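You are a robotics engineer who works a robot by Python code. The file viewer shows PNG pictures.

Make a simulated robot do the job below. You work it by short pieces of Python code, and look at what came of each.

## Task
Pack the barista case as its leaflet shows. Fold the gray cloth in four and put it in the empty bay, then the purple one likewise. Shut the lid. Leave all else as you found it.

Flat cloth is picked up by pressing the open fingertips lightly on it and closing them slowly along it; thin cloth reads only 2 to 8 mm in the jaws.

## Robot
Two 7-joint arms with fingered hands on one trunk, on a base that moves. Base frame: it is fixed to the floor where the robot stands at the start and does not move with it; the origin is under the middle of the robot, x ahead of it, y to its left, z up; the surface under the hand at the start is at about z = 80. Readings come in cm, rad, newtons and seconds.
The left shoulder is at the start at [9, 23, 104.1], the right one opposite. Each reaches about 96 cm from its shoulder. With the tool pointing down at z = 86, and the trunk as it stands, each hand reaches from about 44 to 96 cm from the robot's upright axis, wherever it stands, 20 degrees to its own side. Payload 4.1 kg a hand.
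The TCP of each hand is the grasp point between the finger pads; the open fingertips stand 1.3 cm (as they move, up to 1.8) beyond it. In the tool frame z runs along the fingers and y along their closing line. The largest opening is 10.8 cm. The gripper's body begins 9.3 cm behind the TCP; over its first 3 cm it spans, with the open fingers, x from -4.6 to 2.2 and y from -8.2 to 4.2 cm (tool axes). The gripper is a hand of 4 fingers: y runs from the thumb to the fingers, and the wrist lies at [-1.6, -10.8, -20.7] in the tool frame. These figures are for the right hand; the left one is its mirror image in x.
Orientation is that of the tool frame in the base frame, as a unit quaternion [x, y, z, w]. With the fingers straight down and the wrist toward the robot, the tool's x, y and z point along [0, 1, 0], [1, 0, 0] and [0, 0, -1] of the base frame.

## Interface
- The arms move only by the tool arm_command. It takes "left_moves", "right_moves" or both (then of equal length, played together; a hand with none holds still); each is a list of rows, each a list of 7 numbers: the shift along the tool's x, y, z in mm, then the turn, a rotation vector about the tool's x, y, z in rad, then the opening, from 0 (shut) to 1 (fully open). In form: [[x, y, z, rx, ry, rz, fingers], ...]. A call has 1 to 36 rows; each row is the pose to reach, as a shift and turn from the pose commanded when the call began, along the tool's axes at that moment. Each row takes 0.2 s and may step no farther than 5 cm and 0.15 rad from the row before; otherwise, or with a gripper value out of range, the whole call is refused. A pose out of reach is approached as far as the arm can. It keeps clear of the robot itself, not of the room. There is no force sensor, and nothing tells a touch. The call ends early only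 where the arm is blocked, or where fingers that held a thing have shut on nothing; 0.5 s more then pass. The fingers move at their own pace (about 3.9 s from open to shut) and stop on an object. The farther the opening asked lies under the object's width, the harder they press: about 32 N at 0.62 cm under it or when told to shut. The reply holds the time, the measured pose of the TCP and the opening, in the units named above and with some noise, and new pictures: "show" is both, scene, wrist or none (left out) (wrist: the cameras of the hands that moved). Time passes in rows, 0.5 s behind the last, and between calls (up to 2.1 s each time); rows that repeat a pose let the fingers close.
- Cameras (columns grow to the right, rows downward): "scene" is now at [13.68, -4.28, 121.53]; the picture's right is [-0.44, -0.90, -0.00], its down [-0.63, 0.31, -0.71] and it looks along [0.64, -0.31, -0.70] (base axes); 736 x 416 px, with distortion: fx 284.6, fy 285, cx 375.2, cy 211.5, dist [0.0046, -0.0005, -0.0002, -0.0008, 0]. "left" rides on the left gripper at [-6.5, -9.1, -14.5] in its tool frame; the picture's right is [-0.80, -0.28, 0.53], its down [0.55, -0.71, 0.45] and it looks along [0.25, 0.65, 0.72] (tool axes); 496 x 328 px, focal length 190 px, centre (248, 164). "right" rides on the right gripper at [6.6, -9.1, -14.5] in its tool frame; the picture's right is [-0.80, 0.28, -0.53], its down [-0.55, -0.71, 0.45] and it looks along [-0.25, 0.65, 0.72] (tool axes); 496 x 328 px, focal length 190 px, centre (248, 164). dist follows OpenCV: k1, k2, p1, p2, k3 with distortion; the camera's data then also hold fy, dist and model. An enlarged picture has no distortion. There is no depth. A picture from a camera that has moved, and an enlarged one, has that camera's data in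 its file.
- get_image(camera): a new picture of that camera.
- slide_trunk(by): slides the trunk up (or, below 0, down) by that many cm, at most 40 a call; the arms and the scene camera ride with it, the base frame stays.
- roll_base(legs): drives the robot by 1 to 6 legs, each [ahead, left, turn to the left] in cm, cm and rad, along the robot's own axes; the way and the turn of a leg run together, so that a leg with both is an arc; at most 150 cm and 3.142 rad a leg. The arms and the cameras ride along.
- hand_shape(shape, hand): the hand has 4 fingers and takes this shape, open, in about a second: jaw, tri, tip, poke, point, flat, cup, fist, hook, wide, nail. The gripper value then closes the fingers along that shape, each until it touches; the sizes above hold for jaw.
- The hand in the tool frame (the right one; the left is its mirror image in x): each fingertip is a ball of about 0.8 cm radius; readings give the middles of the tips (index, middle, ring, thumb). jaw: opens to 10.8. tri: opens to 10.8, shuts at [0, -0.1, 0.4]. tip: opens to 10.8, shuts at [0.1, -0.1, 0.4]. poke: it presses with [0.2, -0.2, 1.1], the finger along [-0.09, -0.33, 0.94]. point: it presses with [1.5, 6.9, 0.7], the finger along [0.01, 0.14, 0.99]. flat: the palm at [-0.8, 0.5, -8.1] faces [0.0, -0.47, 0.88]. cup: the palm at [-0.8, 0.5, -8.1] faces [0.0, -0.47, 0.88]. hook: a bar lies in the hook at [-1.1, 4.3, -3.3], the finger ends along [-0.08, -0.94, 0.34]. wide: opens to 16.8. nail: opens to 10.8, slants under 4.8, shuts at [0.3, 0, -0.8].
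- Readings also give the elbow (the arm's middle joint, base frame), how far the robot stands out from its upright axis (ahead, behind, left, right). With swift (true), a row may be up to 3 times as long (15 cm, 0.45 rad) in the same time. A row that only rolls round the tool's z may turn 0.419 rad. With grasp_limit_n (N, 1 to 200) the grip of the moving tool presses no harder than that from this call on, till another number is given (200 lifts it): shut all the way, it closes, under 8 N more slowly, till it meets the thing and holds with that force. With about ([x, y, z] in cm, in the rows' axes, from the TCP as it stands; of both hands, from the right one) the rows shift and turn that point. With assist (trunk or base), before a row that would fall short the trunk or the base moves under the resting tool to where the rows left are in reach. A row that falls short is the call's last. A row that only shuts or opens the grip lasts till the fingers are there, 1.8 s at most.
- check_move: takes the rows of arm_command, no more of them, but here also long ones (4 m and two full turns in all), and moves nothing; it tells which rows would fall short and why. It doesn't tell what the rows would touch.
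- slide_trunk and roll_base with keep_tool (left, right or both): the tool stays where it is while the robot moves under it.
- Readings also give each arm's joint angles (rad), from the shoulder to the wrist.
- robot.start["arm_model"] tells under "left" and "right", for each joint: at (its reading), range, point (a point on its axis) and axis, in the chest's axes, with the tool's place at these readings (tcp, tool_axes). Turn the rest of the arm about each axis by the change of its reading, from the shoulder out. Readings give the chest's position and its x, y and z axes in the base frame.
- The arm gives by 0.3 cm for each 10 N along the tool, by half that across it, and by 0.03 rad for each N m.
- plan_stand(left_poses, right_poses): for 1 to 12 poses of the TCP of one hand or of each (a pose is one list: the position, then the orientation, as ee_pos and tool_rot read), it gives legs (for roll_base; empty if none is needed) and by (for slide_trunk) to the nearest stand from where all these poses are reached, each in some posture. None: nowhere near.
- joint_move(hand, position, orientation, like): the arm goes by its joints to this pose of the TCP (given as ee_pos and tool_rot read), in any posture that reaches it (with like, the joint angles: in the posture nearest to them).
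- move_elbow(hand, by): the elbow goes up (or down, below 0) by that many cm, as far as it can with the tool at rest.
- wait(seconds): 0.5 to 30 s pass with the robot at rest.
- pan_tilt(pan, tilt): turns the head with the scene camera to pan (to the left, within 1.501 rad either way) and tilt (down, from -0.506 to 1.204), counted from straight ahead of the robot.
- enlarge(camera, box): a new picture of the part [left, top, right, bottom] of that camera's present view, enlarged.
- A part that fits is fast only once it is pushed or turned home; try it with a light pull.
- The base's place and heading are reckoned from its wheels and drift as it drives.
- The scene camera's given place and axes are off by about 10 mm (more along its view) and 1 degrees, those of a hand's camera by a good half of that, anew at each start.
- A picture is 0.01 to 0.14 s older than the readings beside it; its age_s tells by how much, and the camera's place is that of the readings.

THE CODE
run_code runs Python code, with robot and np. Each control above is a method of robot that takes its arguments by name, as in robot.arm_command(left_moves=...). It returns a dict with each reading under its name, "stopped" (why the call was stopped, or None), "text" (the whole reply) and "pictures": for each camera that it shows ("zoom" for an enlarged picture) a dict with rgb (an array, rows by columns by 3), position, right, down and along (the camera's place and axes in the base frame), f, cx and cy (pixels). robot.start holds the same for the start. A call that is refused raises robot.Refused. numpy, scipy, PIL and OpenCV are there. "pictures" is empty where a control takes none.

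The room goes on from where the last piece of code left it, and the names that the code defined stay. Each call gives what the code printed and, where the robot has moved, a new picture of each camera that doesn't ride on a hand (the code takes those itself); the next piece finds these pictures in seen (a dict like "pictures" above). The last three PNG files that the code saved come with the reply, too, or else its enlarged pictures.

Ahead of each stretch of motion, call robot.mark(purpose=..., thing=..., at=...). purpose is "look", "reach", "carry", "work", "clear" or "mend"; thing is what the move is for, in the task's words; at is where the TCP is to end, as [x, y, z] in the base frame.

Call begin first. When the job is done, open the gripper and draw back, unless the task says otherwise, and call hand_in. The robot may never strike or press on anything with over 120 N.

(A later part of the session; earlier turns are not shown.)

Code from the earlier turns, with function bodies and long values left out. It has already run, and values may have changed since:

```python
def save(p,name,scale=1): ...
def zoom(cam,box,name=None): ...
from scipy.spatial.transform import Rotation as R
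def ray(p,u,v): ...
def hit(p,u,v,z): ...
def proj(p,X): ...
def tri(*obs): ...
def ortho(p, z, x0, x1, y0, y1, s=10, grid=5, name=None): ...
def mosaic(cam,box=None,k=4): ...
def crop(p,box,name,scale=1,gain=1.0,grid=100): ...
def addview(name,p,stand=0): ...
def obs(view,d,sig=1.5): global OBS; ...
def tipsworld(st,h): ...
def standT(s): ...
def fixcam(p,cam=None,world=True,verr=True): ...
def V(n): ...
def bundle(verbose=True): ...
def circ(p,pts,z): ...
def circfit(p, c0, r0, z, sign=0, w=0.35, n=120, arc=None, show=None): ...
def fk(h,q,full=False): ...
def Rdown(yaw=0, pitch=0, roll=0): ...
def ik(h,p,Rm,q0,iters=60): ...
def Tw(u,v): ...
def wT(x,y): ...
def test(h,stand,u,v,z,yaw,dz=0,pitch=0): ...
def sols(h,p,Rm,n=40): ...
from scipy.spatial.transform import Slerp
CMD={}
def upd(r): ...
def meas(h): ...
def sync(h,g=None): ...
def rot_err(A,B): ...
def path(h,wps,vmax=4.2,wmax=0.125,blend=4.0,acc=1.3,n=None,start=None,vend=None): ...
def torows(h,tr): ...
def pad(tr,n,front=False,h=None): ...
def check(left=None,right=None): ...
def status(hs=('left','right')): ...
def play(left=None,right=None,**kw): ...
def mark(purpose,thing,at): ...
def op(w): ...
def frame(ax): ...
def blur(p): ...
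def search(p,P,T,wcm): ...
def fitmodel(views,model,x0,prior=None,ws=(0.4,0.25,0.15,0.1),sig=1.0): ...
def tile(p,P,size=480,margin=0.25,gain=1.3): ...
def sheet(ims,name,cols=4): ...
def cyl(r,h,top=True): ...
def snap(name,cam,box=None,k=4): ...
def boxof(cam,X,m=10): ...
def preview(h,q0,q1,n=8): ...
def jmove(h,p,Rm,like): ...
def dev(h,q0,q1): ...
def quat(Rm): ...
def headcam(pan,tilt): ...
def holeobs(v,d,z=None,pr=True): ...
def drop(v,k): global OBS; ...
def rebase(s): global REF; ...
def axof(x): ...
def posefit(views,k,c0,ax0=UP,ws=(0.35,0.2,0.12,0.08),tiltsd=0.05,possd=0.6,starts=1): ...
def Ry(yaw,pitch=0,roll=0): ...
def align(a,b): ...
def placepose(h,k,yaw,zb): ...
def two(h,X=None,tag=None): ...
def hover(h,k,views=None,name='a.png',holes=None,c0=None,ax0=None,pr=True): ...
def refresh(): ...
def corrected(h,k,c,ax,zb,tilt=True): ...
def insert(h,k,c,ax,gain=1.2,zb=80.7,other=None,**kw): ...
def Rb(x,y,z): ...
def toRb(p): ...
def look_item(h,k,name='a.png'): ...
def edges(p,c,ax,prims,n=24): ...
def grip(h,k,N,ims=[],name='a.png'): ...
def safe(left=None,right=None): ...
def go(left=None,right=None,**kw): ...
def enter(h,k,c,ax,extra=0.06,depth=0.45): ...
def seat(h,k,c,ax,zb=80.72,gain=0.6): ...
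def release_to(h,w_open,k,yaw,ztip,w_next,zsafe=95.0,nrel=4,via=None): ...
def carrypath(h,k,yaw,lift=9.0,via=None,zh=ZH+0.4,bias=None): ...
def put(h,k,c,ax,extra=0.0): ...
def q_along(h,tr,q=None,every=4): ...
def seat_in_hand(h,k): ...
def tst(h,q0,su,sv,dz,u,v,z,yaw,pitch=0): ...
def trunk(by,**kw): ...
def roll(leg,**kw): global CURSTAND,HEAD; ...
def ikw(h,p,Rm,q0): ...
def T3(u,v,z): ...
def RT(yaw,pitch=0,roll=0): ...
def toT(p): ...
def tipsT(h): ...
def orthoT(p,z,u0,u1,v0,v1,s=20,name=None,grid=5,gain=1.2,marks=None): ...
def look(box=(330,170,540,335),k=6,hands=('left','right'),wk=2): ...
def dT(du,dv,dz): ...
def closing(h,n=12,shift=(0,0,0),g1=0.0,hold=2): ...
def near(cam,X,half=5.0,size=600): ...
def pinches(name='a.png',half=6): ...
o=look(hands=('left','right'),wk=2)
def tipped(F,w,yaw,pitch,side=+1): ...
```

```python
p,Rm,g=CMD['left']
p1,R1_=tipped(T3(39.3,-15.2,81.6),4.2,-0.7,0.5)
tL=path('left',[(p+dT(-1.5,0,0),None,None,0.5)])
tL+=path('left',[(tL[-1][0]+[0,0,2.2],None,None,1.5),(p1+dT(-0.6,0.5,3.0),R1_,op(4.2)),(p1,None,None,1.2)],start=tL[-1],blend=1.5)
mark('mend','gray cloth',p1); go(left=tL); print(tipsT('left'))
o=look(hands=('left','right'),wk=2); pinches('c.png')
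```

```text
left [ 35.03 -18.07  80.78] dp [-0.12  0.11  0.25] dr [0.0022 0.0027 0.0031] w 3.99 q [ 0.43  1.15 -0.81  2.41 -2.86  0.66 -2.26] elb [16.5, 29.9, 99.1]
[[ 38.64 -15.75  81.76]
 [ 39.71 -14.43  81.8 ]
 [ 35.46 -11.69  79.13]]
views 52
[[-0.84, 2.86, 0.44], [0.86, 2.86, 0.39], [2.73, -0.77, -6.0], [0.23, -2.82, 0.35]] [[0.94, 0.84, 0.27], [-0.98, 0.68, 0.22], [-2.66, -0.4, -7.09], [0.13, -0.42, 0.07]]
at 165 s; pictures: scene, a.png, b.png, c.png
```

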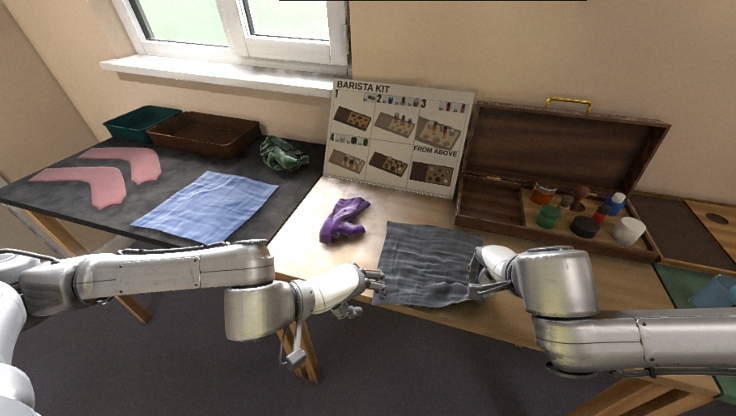

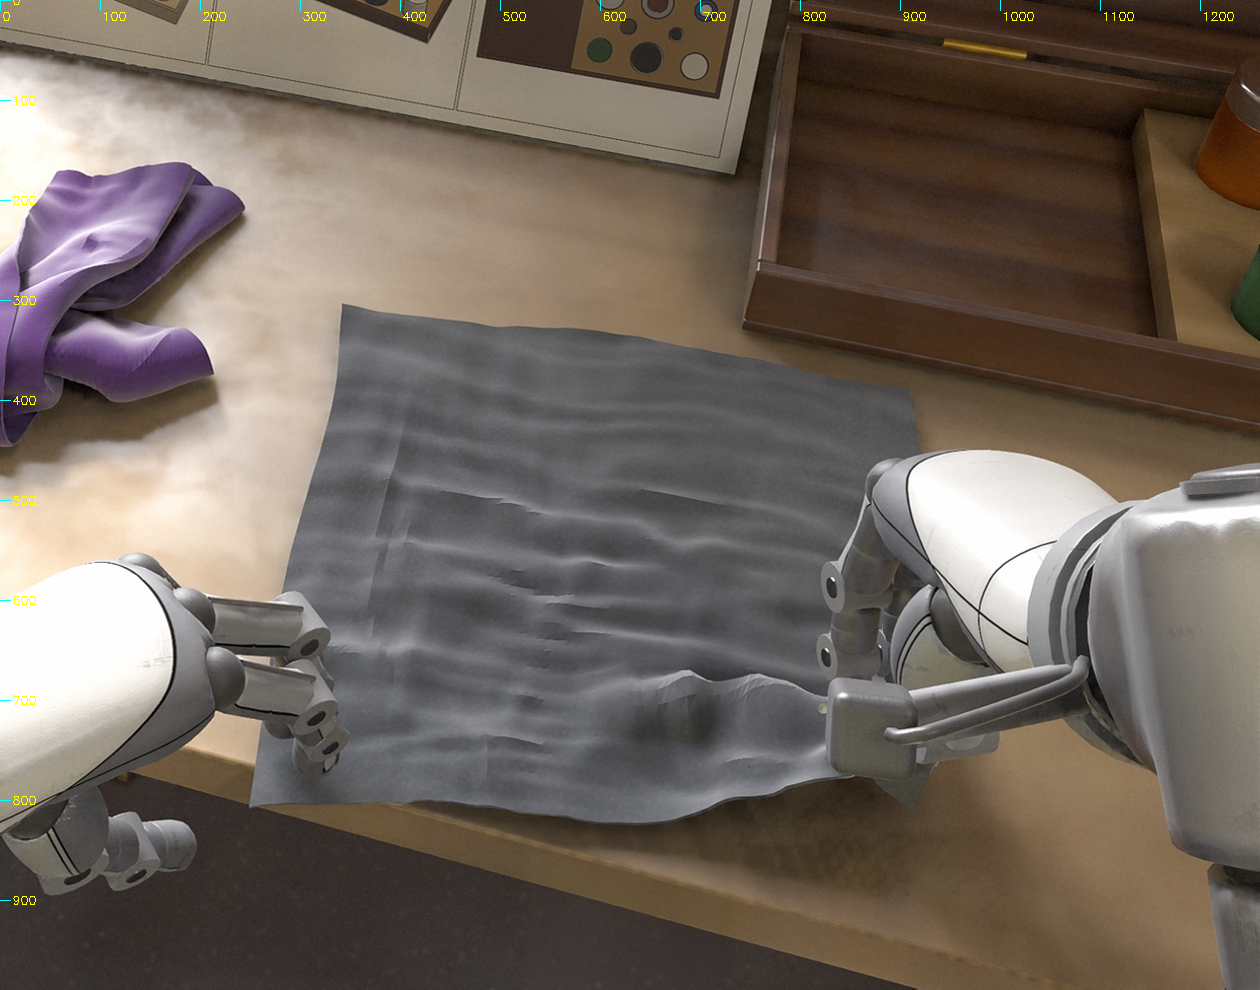

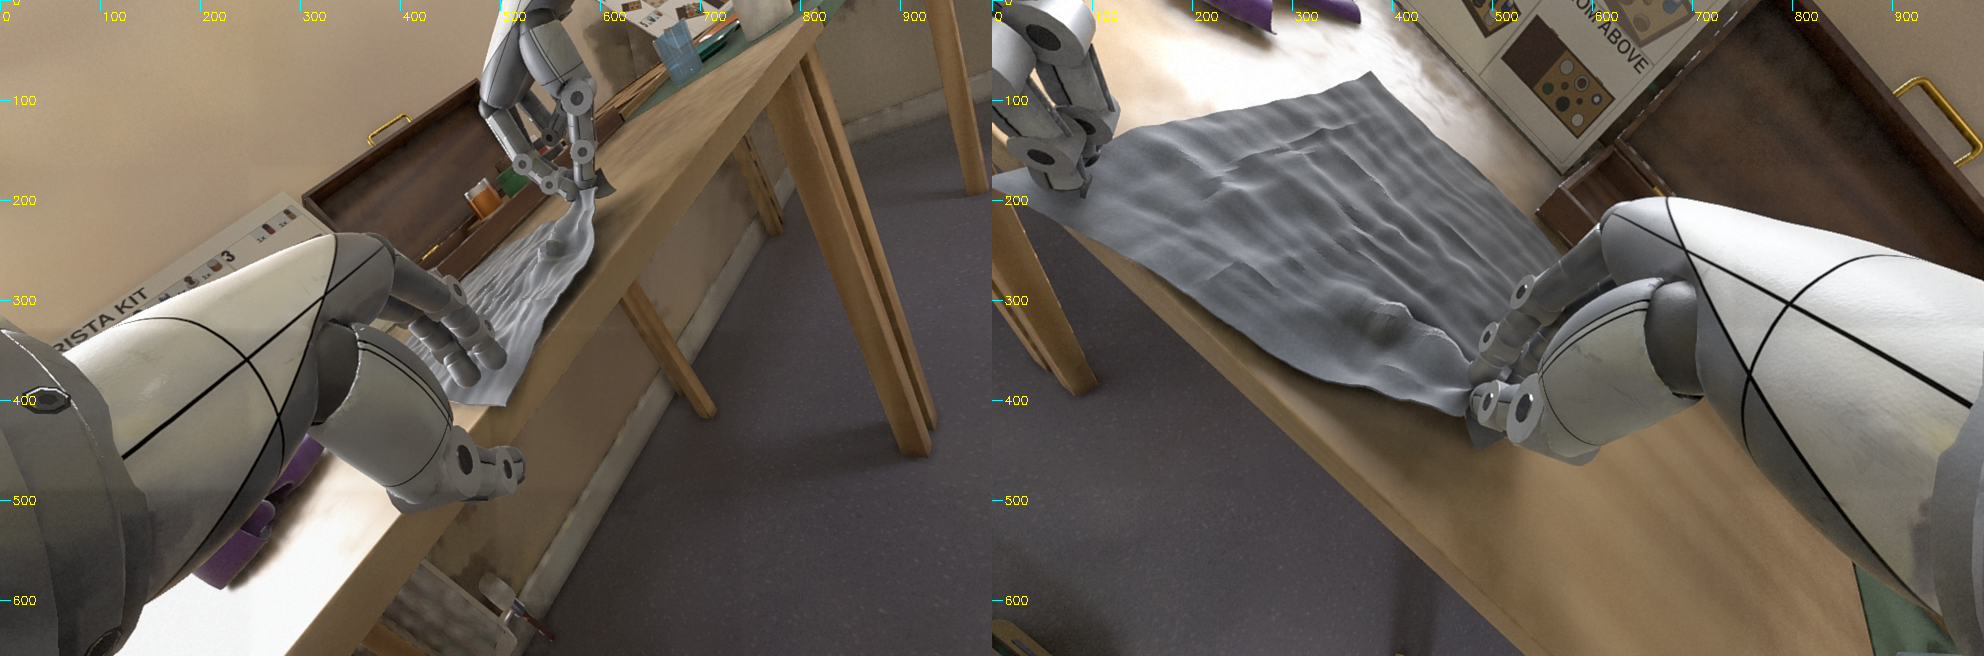

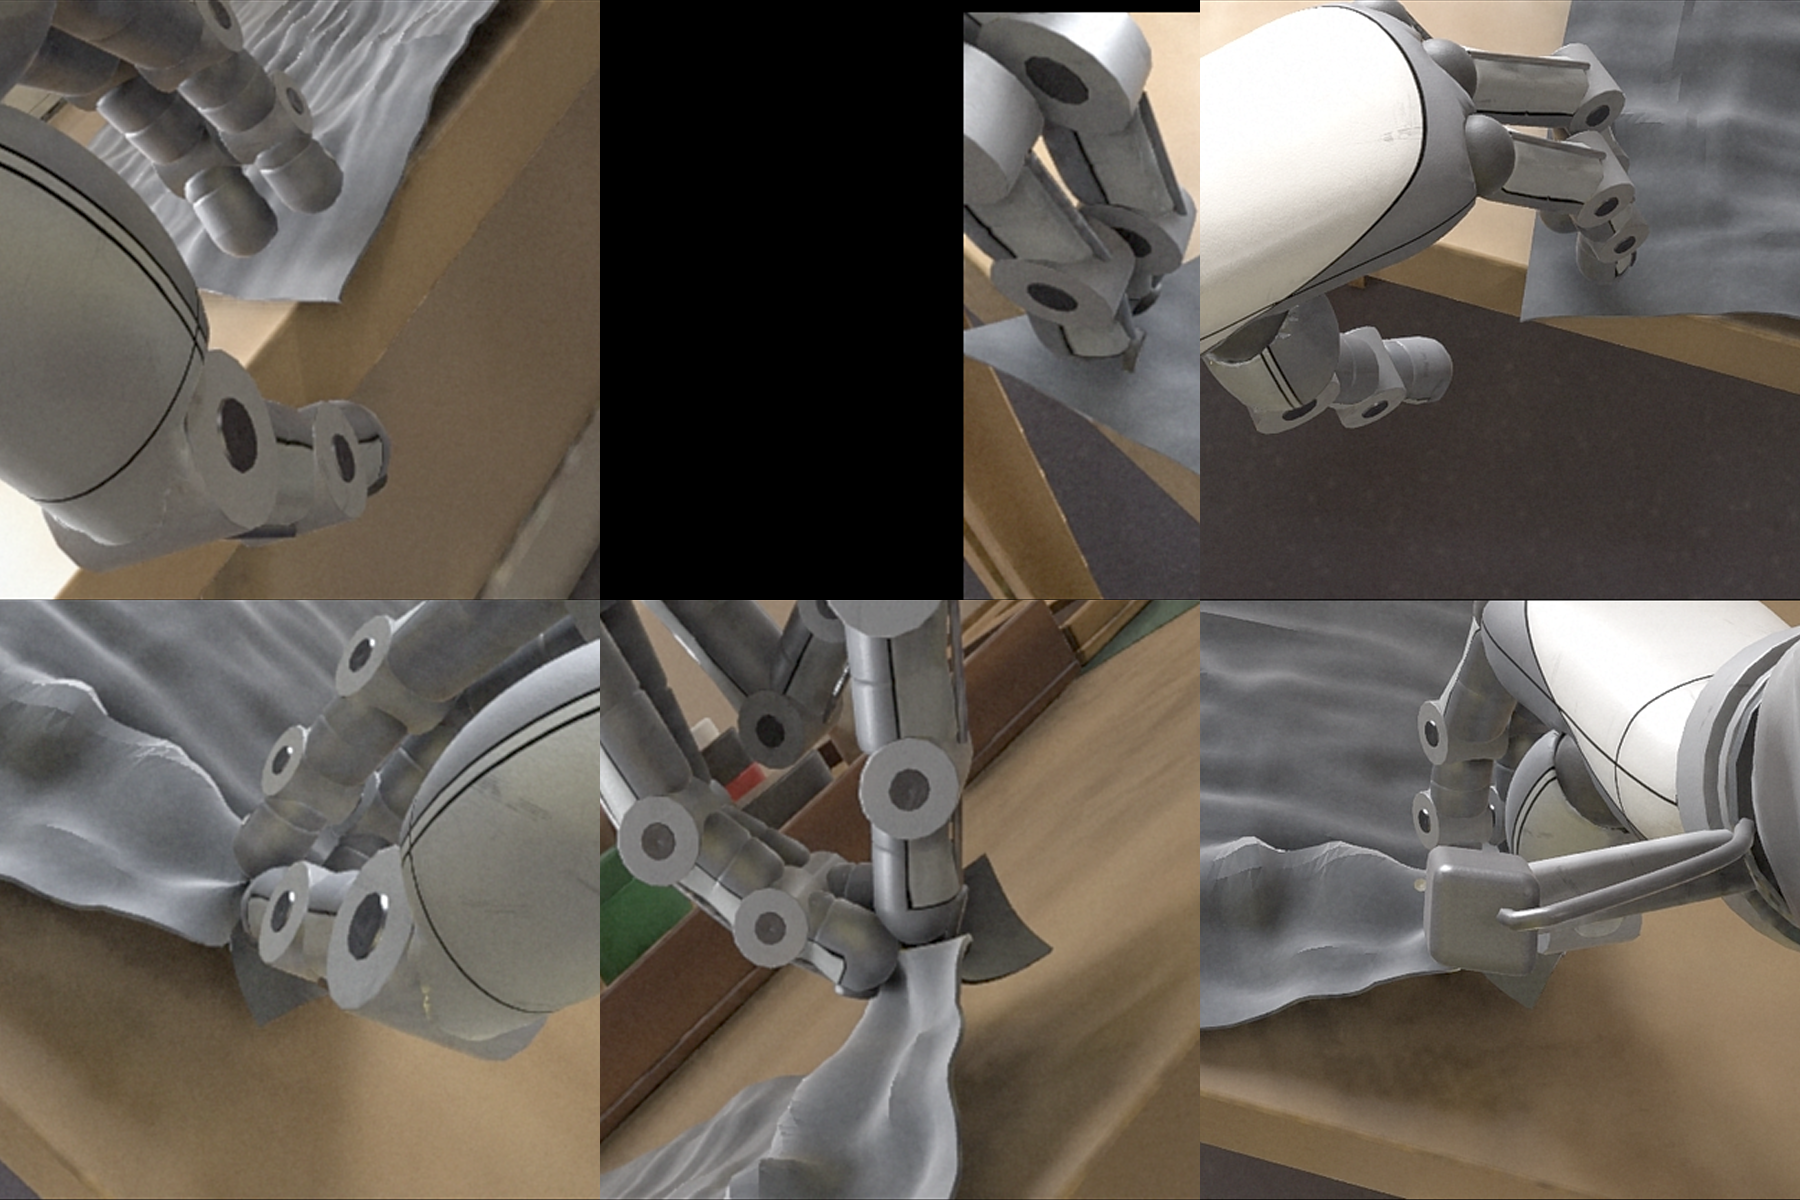

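```python
C,e=tri((o['s'],249,807),(o['l'],505,405)); C=toT(C); print(C,e)
th0=np.array([37.55,C[1]-0.9,78.85]); bias=np.array([-0.12,0.11,0.25])
def thumb_at(t,w,yaw=-0.7,pit=0.5):
    Rm=RT(yaw,pit); return T3(*t)-Rm@np.array([0.1,-(w/2+0.8),0.35])-bias,Rm,op(w)
tL=path('left',[(*thumb_at(th0,4.1)[:2],None,1.0)])
n=10
for t in np.linspace(0,1,n+1)[1:]:
    w=4.1*(1-t); tL.append(thumb_at(th0+[0.5*t*t,-0.4*t*t,2.3*min(1,t*1.15)],w))
tL+=[tL[-1]]*2
print([toT(tipped_:=(a[0]+bias+a[1]@np.array([0,a[2]*5.4+0.8,0.4]))).round(1).tolist() for a in tL])
mark('mend','gray cloth',tL[-1][0]); go(left=tL); print(tipsT('left')); pinches('c.png')
```

```text
[ 37.0190418  -13.92765393  80.15      ] [0.01, 0.01]
[[39.5, -15.6, 81.8], [40.0, -16.3, 81.7], [40.5, -17.0, 81.7], [41.0, -17.7, 81.6], [41.4, -18.2, 81.6], [41.1, -17.9, 81.6], [40.8, -17.7, 81.7], [40.5, -17.5, 81.7], [40.3, -17.3, 81.8], [40.1, -17.1, 81.9], [39.9, -16.9, 81.9], [39.6, -16.7, 82.0], [39.4, -16.5, 82.1], [39.3, -16.4, 82.1], [39.1, -16.2, 81.9], [39.1, -16.2, 81.9], [39.1, -16.2, 81.9]]
left [ 36.03 -20.47  81.8 ] dp [-0.12  0.16  0.21] dr [0.0047 0.0016 0.0037] w 0.0 q [ 0.38  1.02 -0.69  2.37 -2.72  0.74 -2.46] elb [16.3, 27.6, 94.8]
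[[ 38.01 -16.57  81.44]
 [ 39.4  -15.3   81.48]
 [ 37.97 -15.38  80.94]]
[[-0.99, 0.12, 0.47], [0.88, 0.36, 0.56], [2.65, -0.78, -5.88], [-0.1, -0.82, 0.53]] [[0.94, 0.84, 0.27], [-0.98, 0.68, 0.22], [-2.66, -0.4, -7.09], [0.13, -0.42, 0.07]]
at 169 s; pictures: scene, c.png
```

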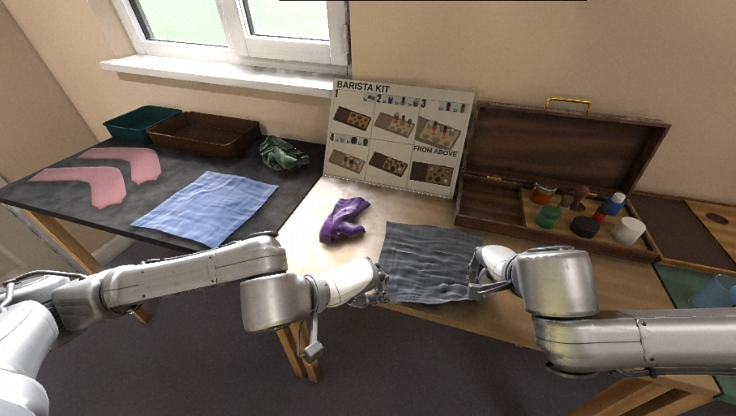

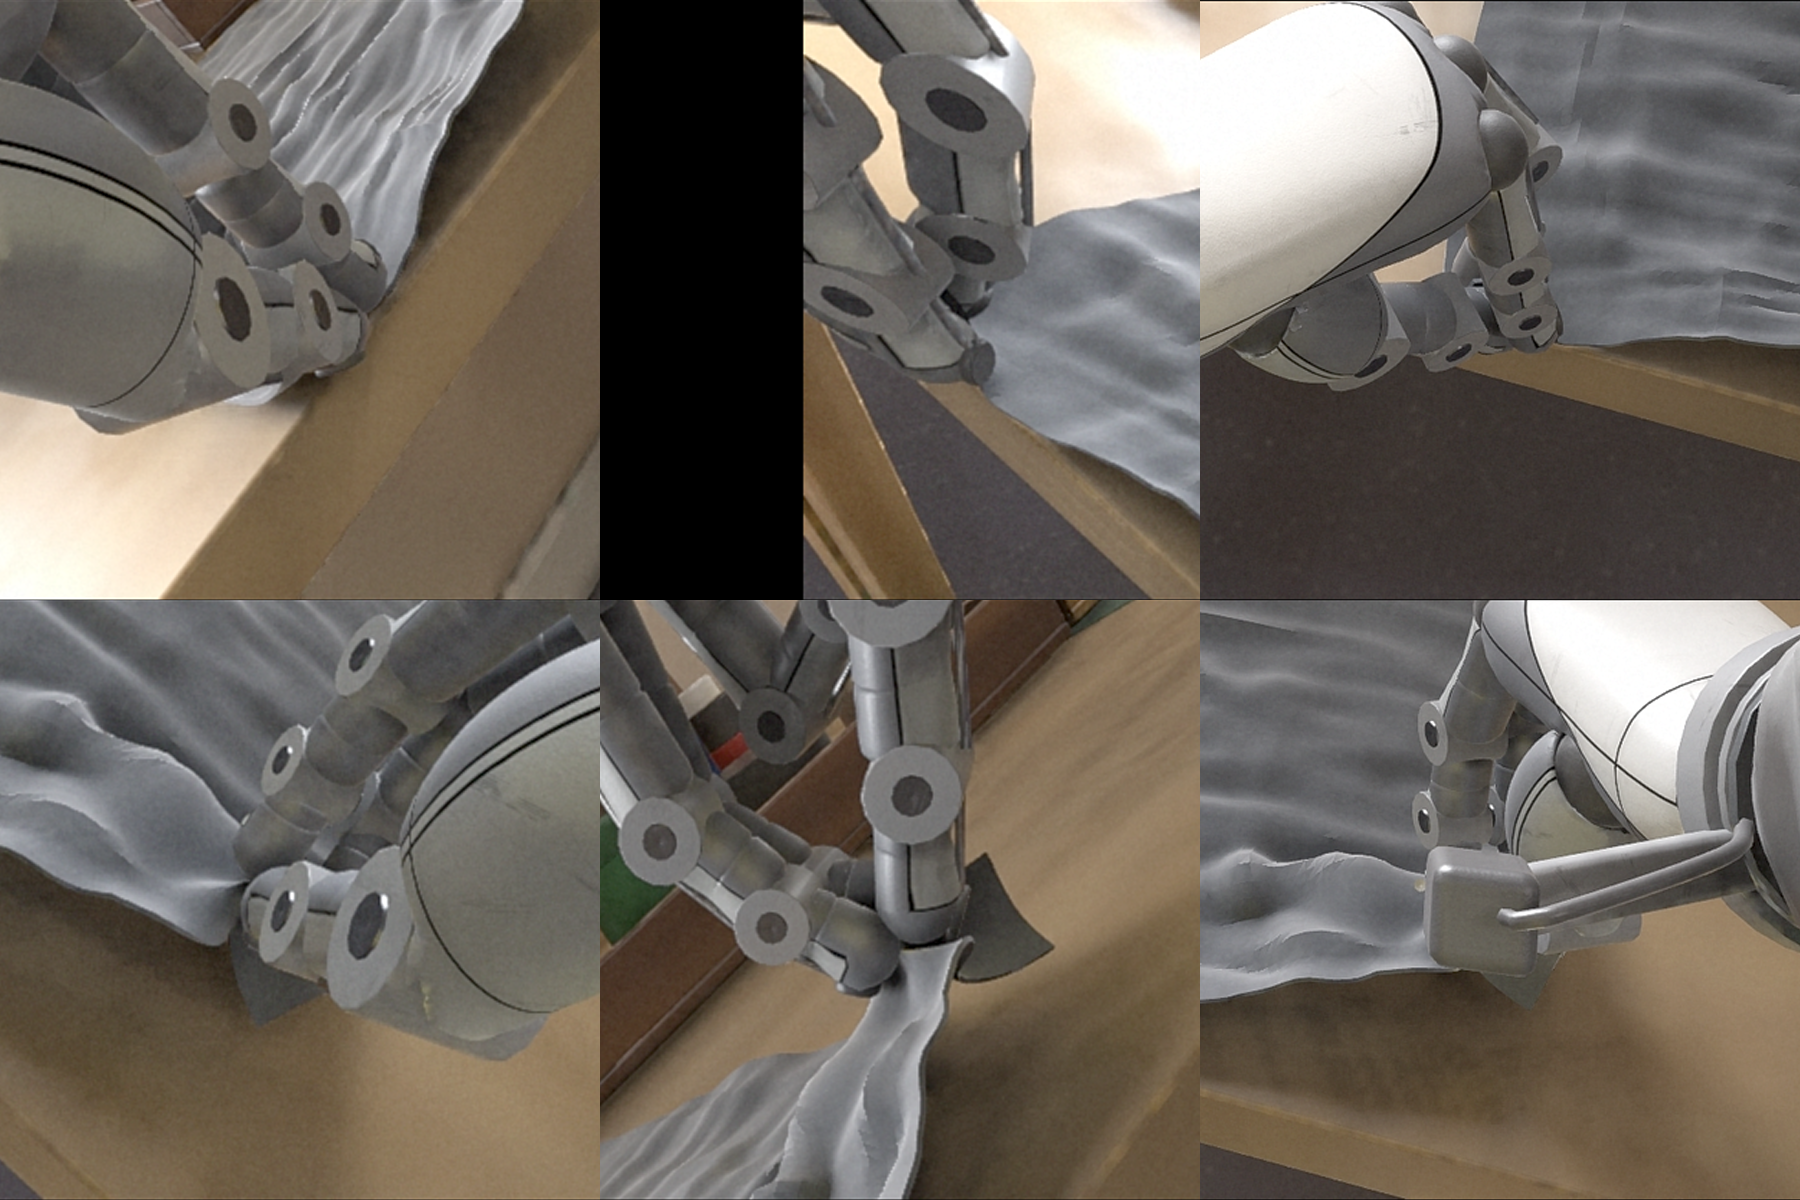

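```python
tL=path('left',[(T3(40.5,-15.4,84.3),RT(-0.55,0.15),None,2.0)],wmax=0.08)
mark('work','gray cloth',tL[-1][0]); go(left=tL); pinches('c.png')
```

```text
left [ 38.06 -20.42  84.54] dp [-0.09  0.12  0.24] dr [-0.0063  0.0021  0.0008] w 0.0 q [ 0.69  0.93 -0.71  2.3  -2.41  1.26 -2.41] elb [25.2, 22.4, 97.8]
[[-1.16, 0.21, 0.48], [1.07, -0.3, 0.3], [2.74, -0.38, -7.05], [-0.2, -0.29, 0.25]] [[0.94, 0.84, 0.27], [-0.98, 0.68, 0.22], [-2.66, -0.4, -7.09], [0.13, -0.42, 0.07]]
at 172 s; pictures: scene, c.png
```

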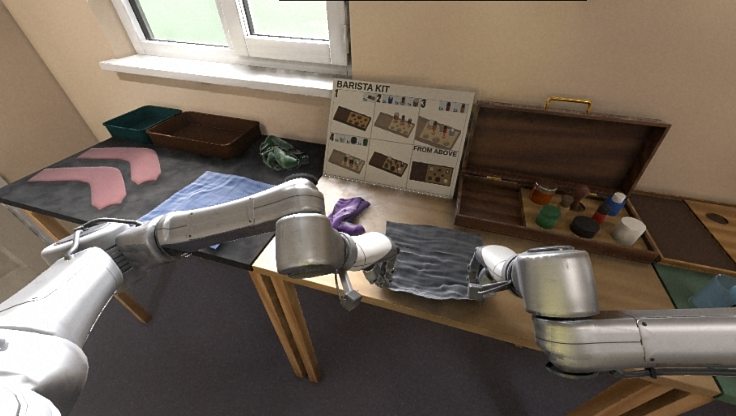

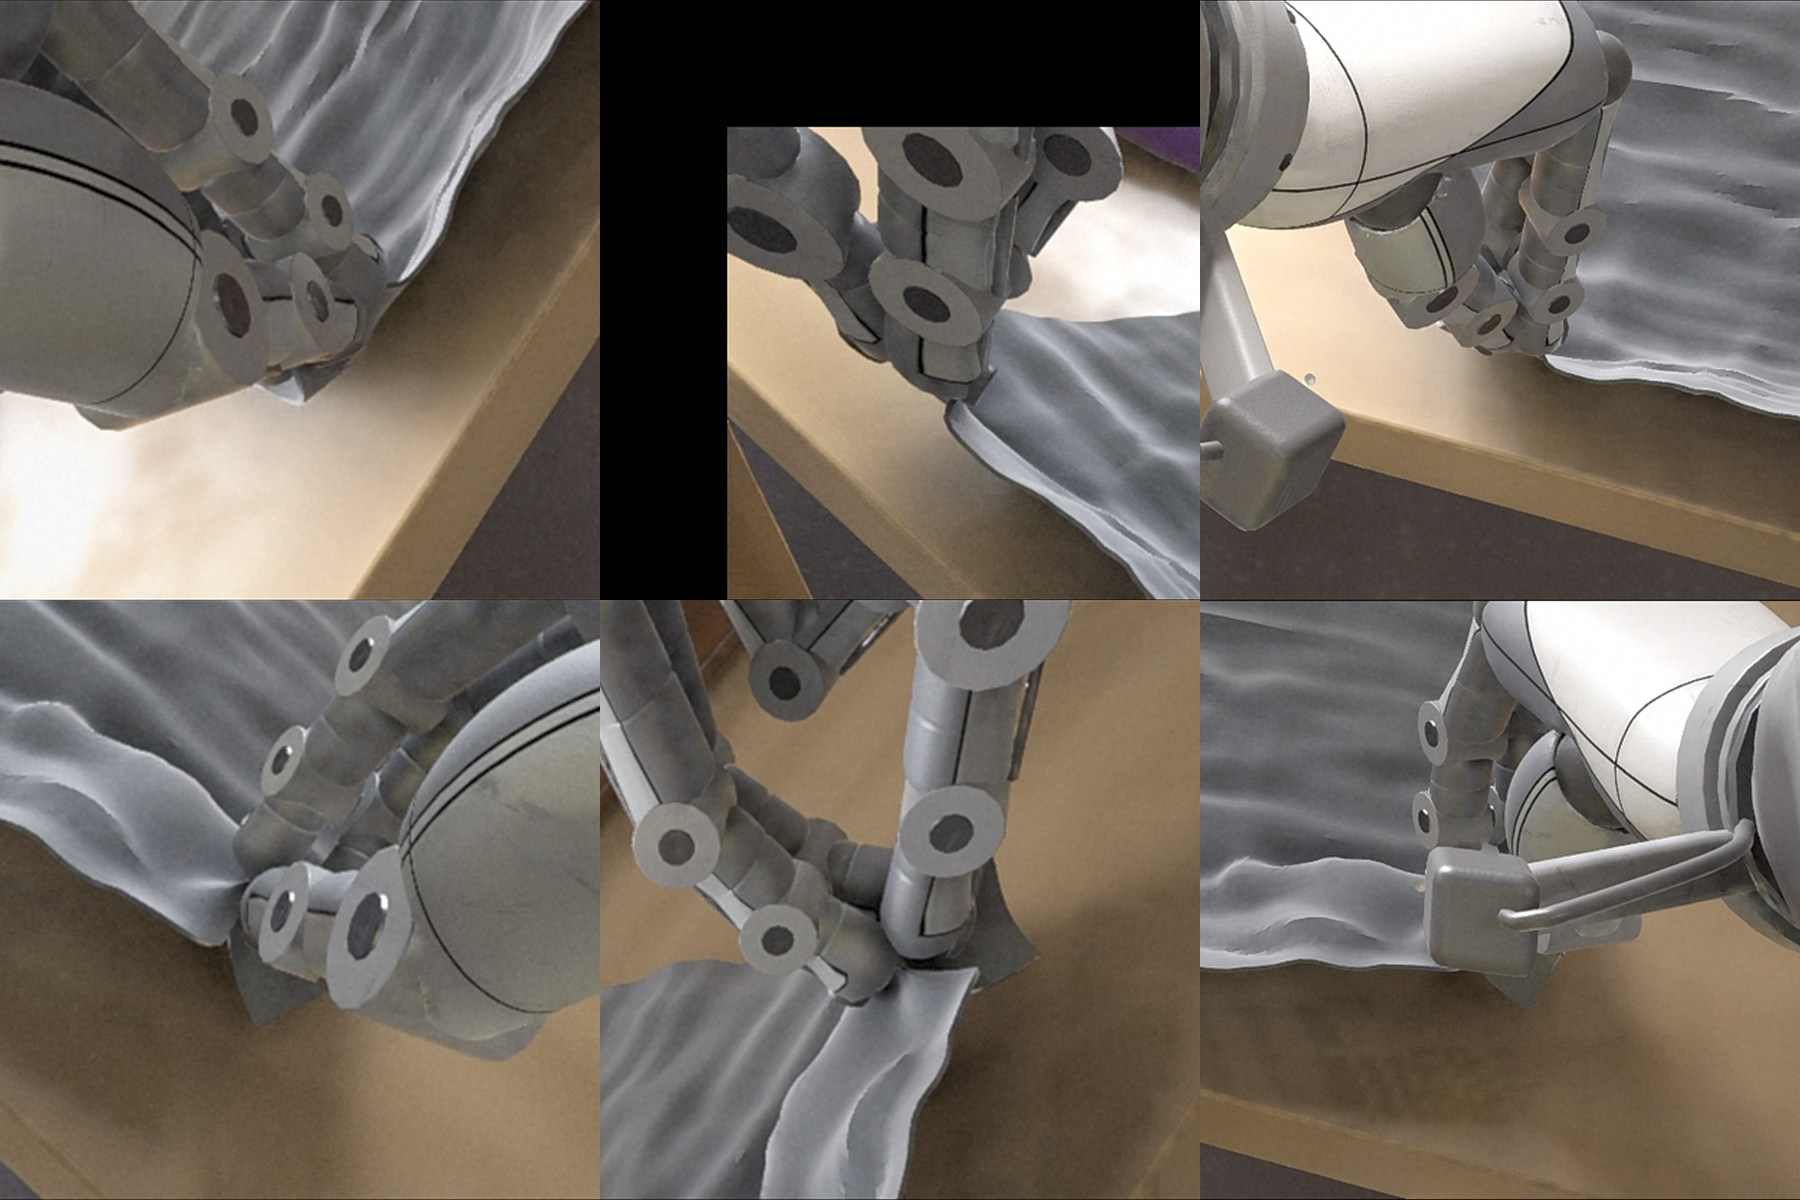

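```python
o=look(hands=('left','right'),wk=2)
sheet([orthoT(o['s'],80.3,36,68,-40,-8,19),orthoT(o['l'],80.3,36,68,-40,-8,19),orthoT(o['r'],80.3,36,68,-40,-8,19)],'c.png',3)
print(toT(meas('left')[0]),toT(meas('right')[0]))
```

```text
views 53
[ 40.39515589 -15.28958406  84.54      ] [ 43.989086   -34.05132615  84.11      ]
at 172 s; pictures: a.png, b.png, c.png
```

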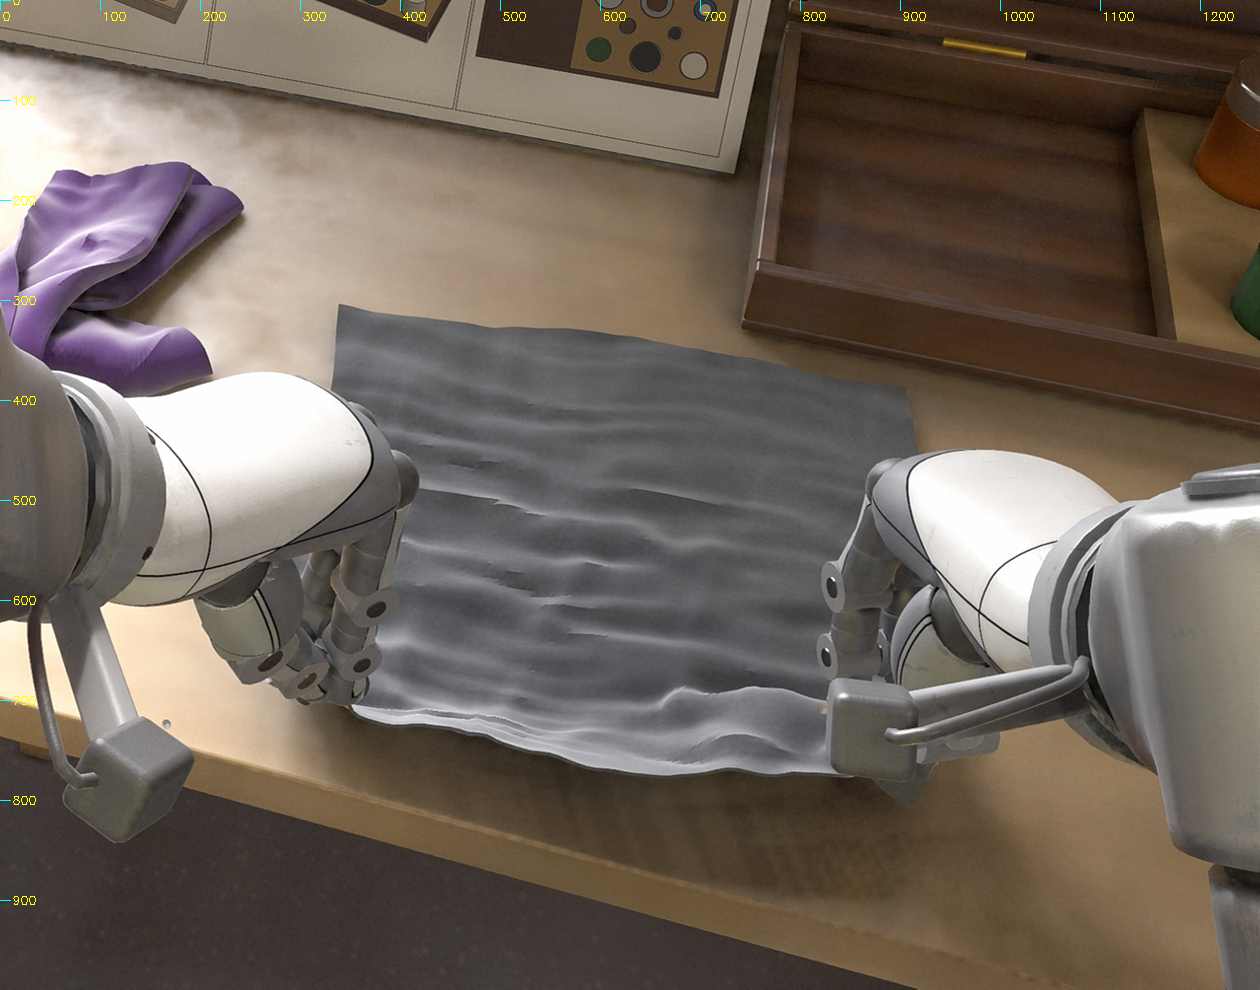

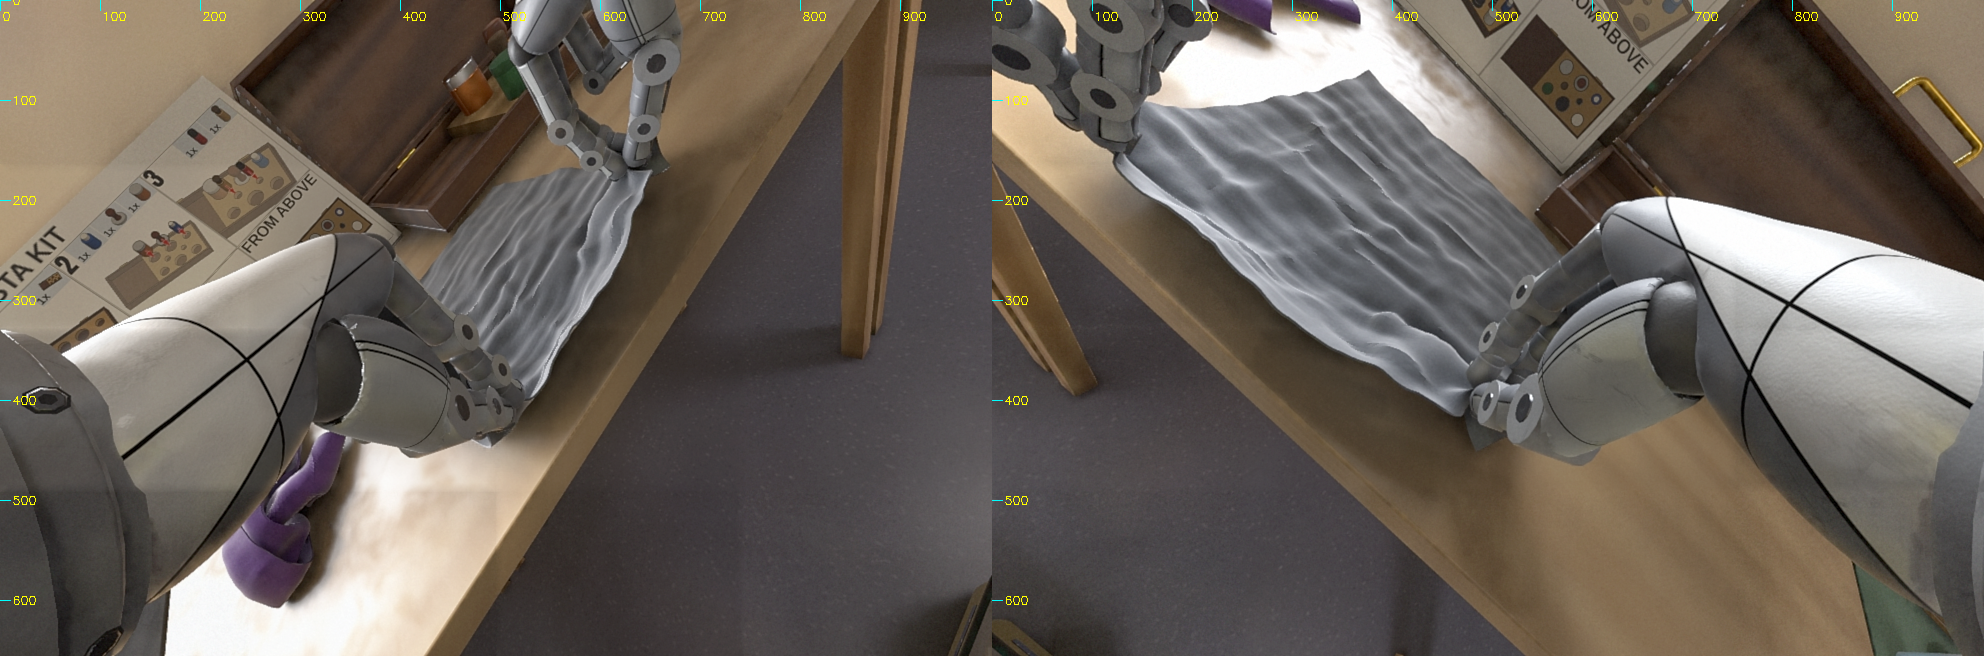

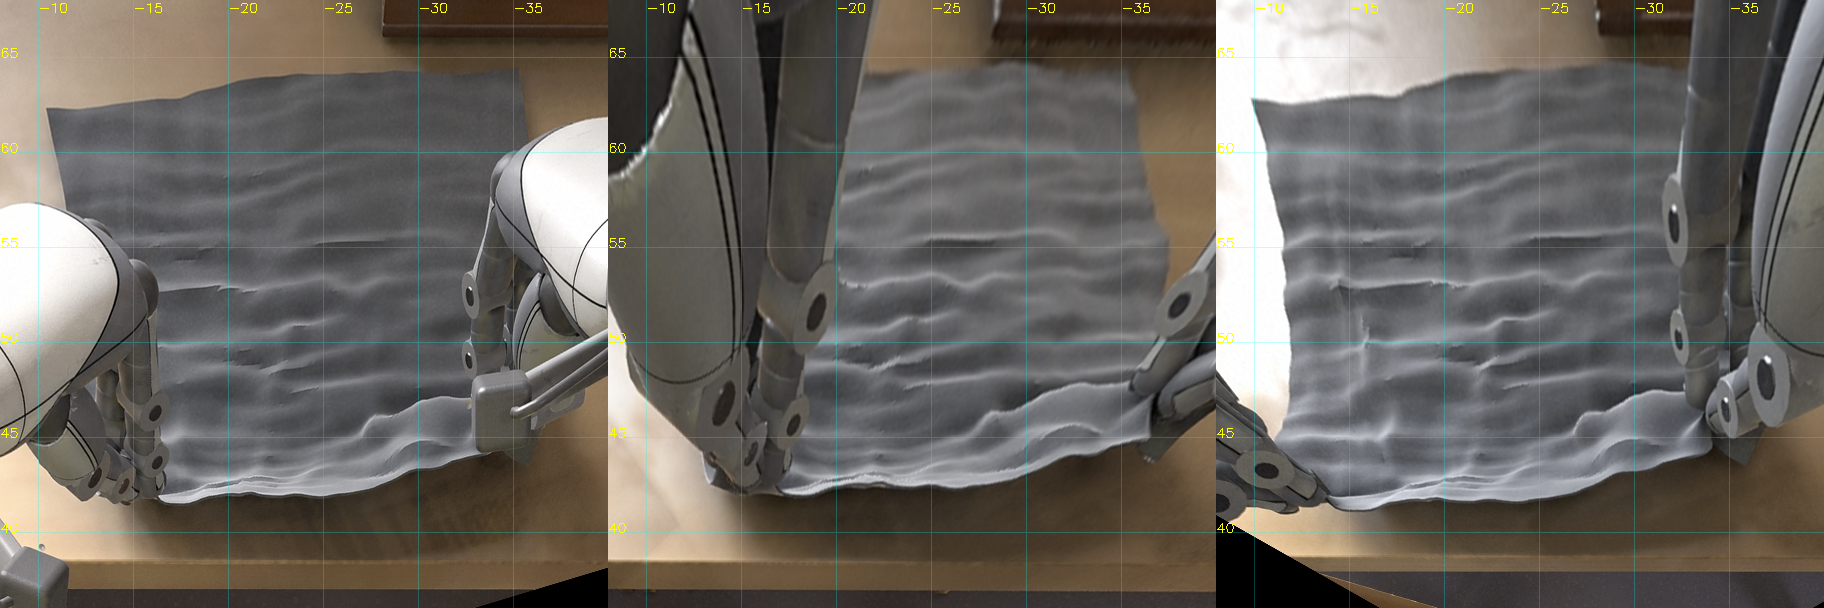

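```python
def arc(h,a,b,apex,R1,n=20,zend=None):
    """half-ellipse-like arc in table coordinates from the commanded pose"""
    p0,R0,g=CMD[h]; a=toT(p0); b=np.array(b,float); sl=Slerp([0,1],R.from_matrix([R0,R1])); out=[]
    for t in np.linspace(0,1,n+1)[1:]:
        s=t*t*(3-2*t)*0.6+0.4*t; xy=a[:2]+(b[:2]-a[:2])*s; base=a[2]+(b[2]-a[2])*s
        z=base+(apex-(a[2]+b[2])/2)*np.sin(np.pi*s)**0.9
        out.append((T3(*xy,z),sl(s).as_matrix(),g))
    return out
tL=arc('left',None,[60.5,-12.3,82.3],89.5,RT(-0.3,-0.2),22)
tR=arc('right',None,[60.7,-32.5,82.6],88.6,RT(0.25,-0.2),22)
print(np.array([np.r_[toT(a[0]),toT(b[0]),np.linalg.norm(a[0]-b[0])] for a,b in zip(tL,tR)])[::3].round(1))
mark('work','gray cloth',tR[-1][0]); go(left=tL,right=tR)
o=look(hands=('left','right'),wk=2); pinches('c.png',7)
```

```text
[[ 40.9 -15.3  84.8  44.4 -34.1  84.5  19. ]
 [ 43.  -15.   86.7  46.1 -33.9  86.1  19.1]
 [ 45.9 -14.6  88.6  48.5 -33.7  87.8  19.3]
 [ 49.3 -14.   89.5  51.4 -33.4  88.6  19.5]
 [ 52.8 -13.5  88.9  54.3 -33.1  88.1  19.7]
 [ 56.1 -13.   86.9  57.  -32.8  86.4  19.9]
 [ 58.8 -12.6  84.3  59.3 -32.6  84.3  20.1]
 [ 60.5 -12.3  82.3  60.7 -32.5  82.6  20.2]]
left [ 58.27 -19.99  82.54] dp [-0.11  0.08  0.24] dr [-0.0036  0.0053 -0.0016] w 0.0 q [ 1.01  0.7  -0.78  1.4  -2.16  1.35 -2.71] elb [33.8, 11.6, 101.7]
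right [ 55.98 -40.1   82.59] dp [ 0.03  0.03 -0.01] dr [ 0.0047 -0.0024 -0.0032] w 0.53 q [ 1.41  0.75 -1.57  1.73  1.05 -1.03  1.21] elb [27.4, -67.7, 113.7]
views 54
[[-1.16, 0.21, 0.48], [1.07, -0.3, 0.3], [2.74, -0.38, -7.05], [-0.2, -0.29, 0.25]] [[0.94, 0.84, 0.27], [-1.01, 0.59, 0.23], [-2.66, -0.4, -7.09], [0.13, -0.42, 0.07]]
at 177 s; pictures: scene, a.png, b.png, c.png
```

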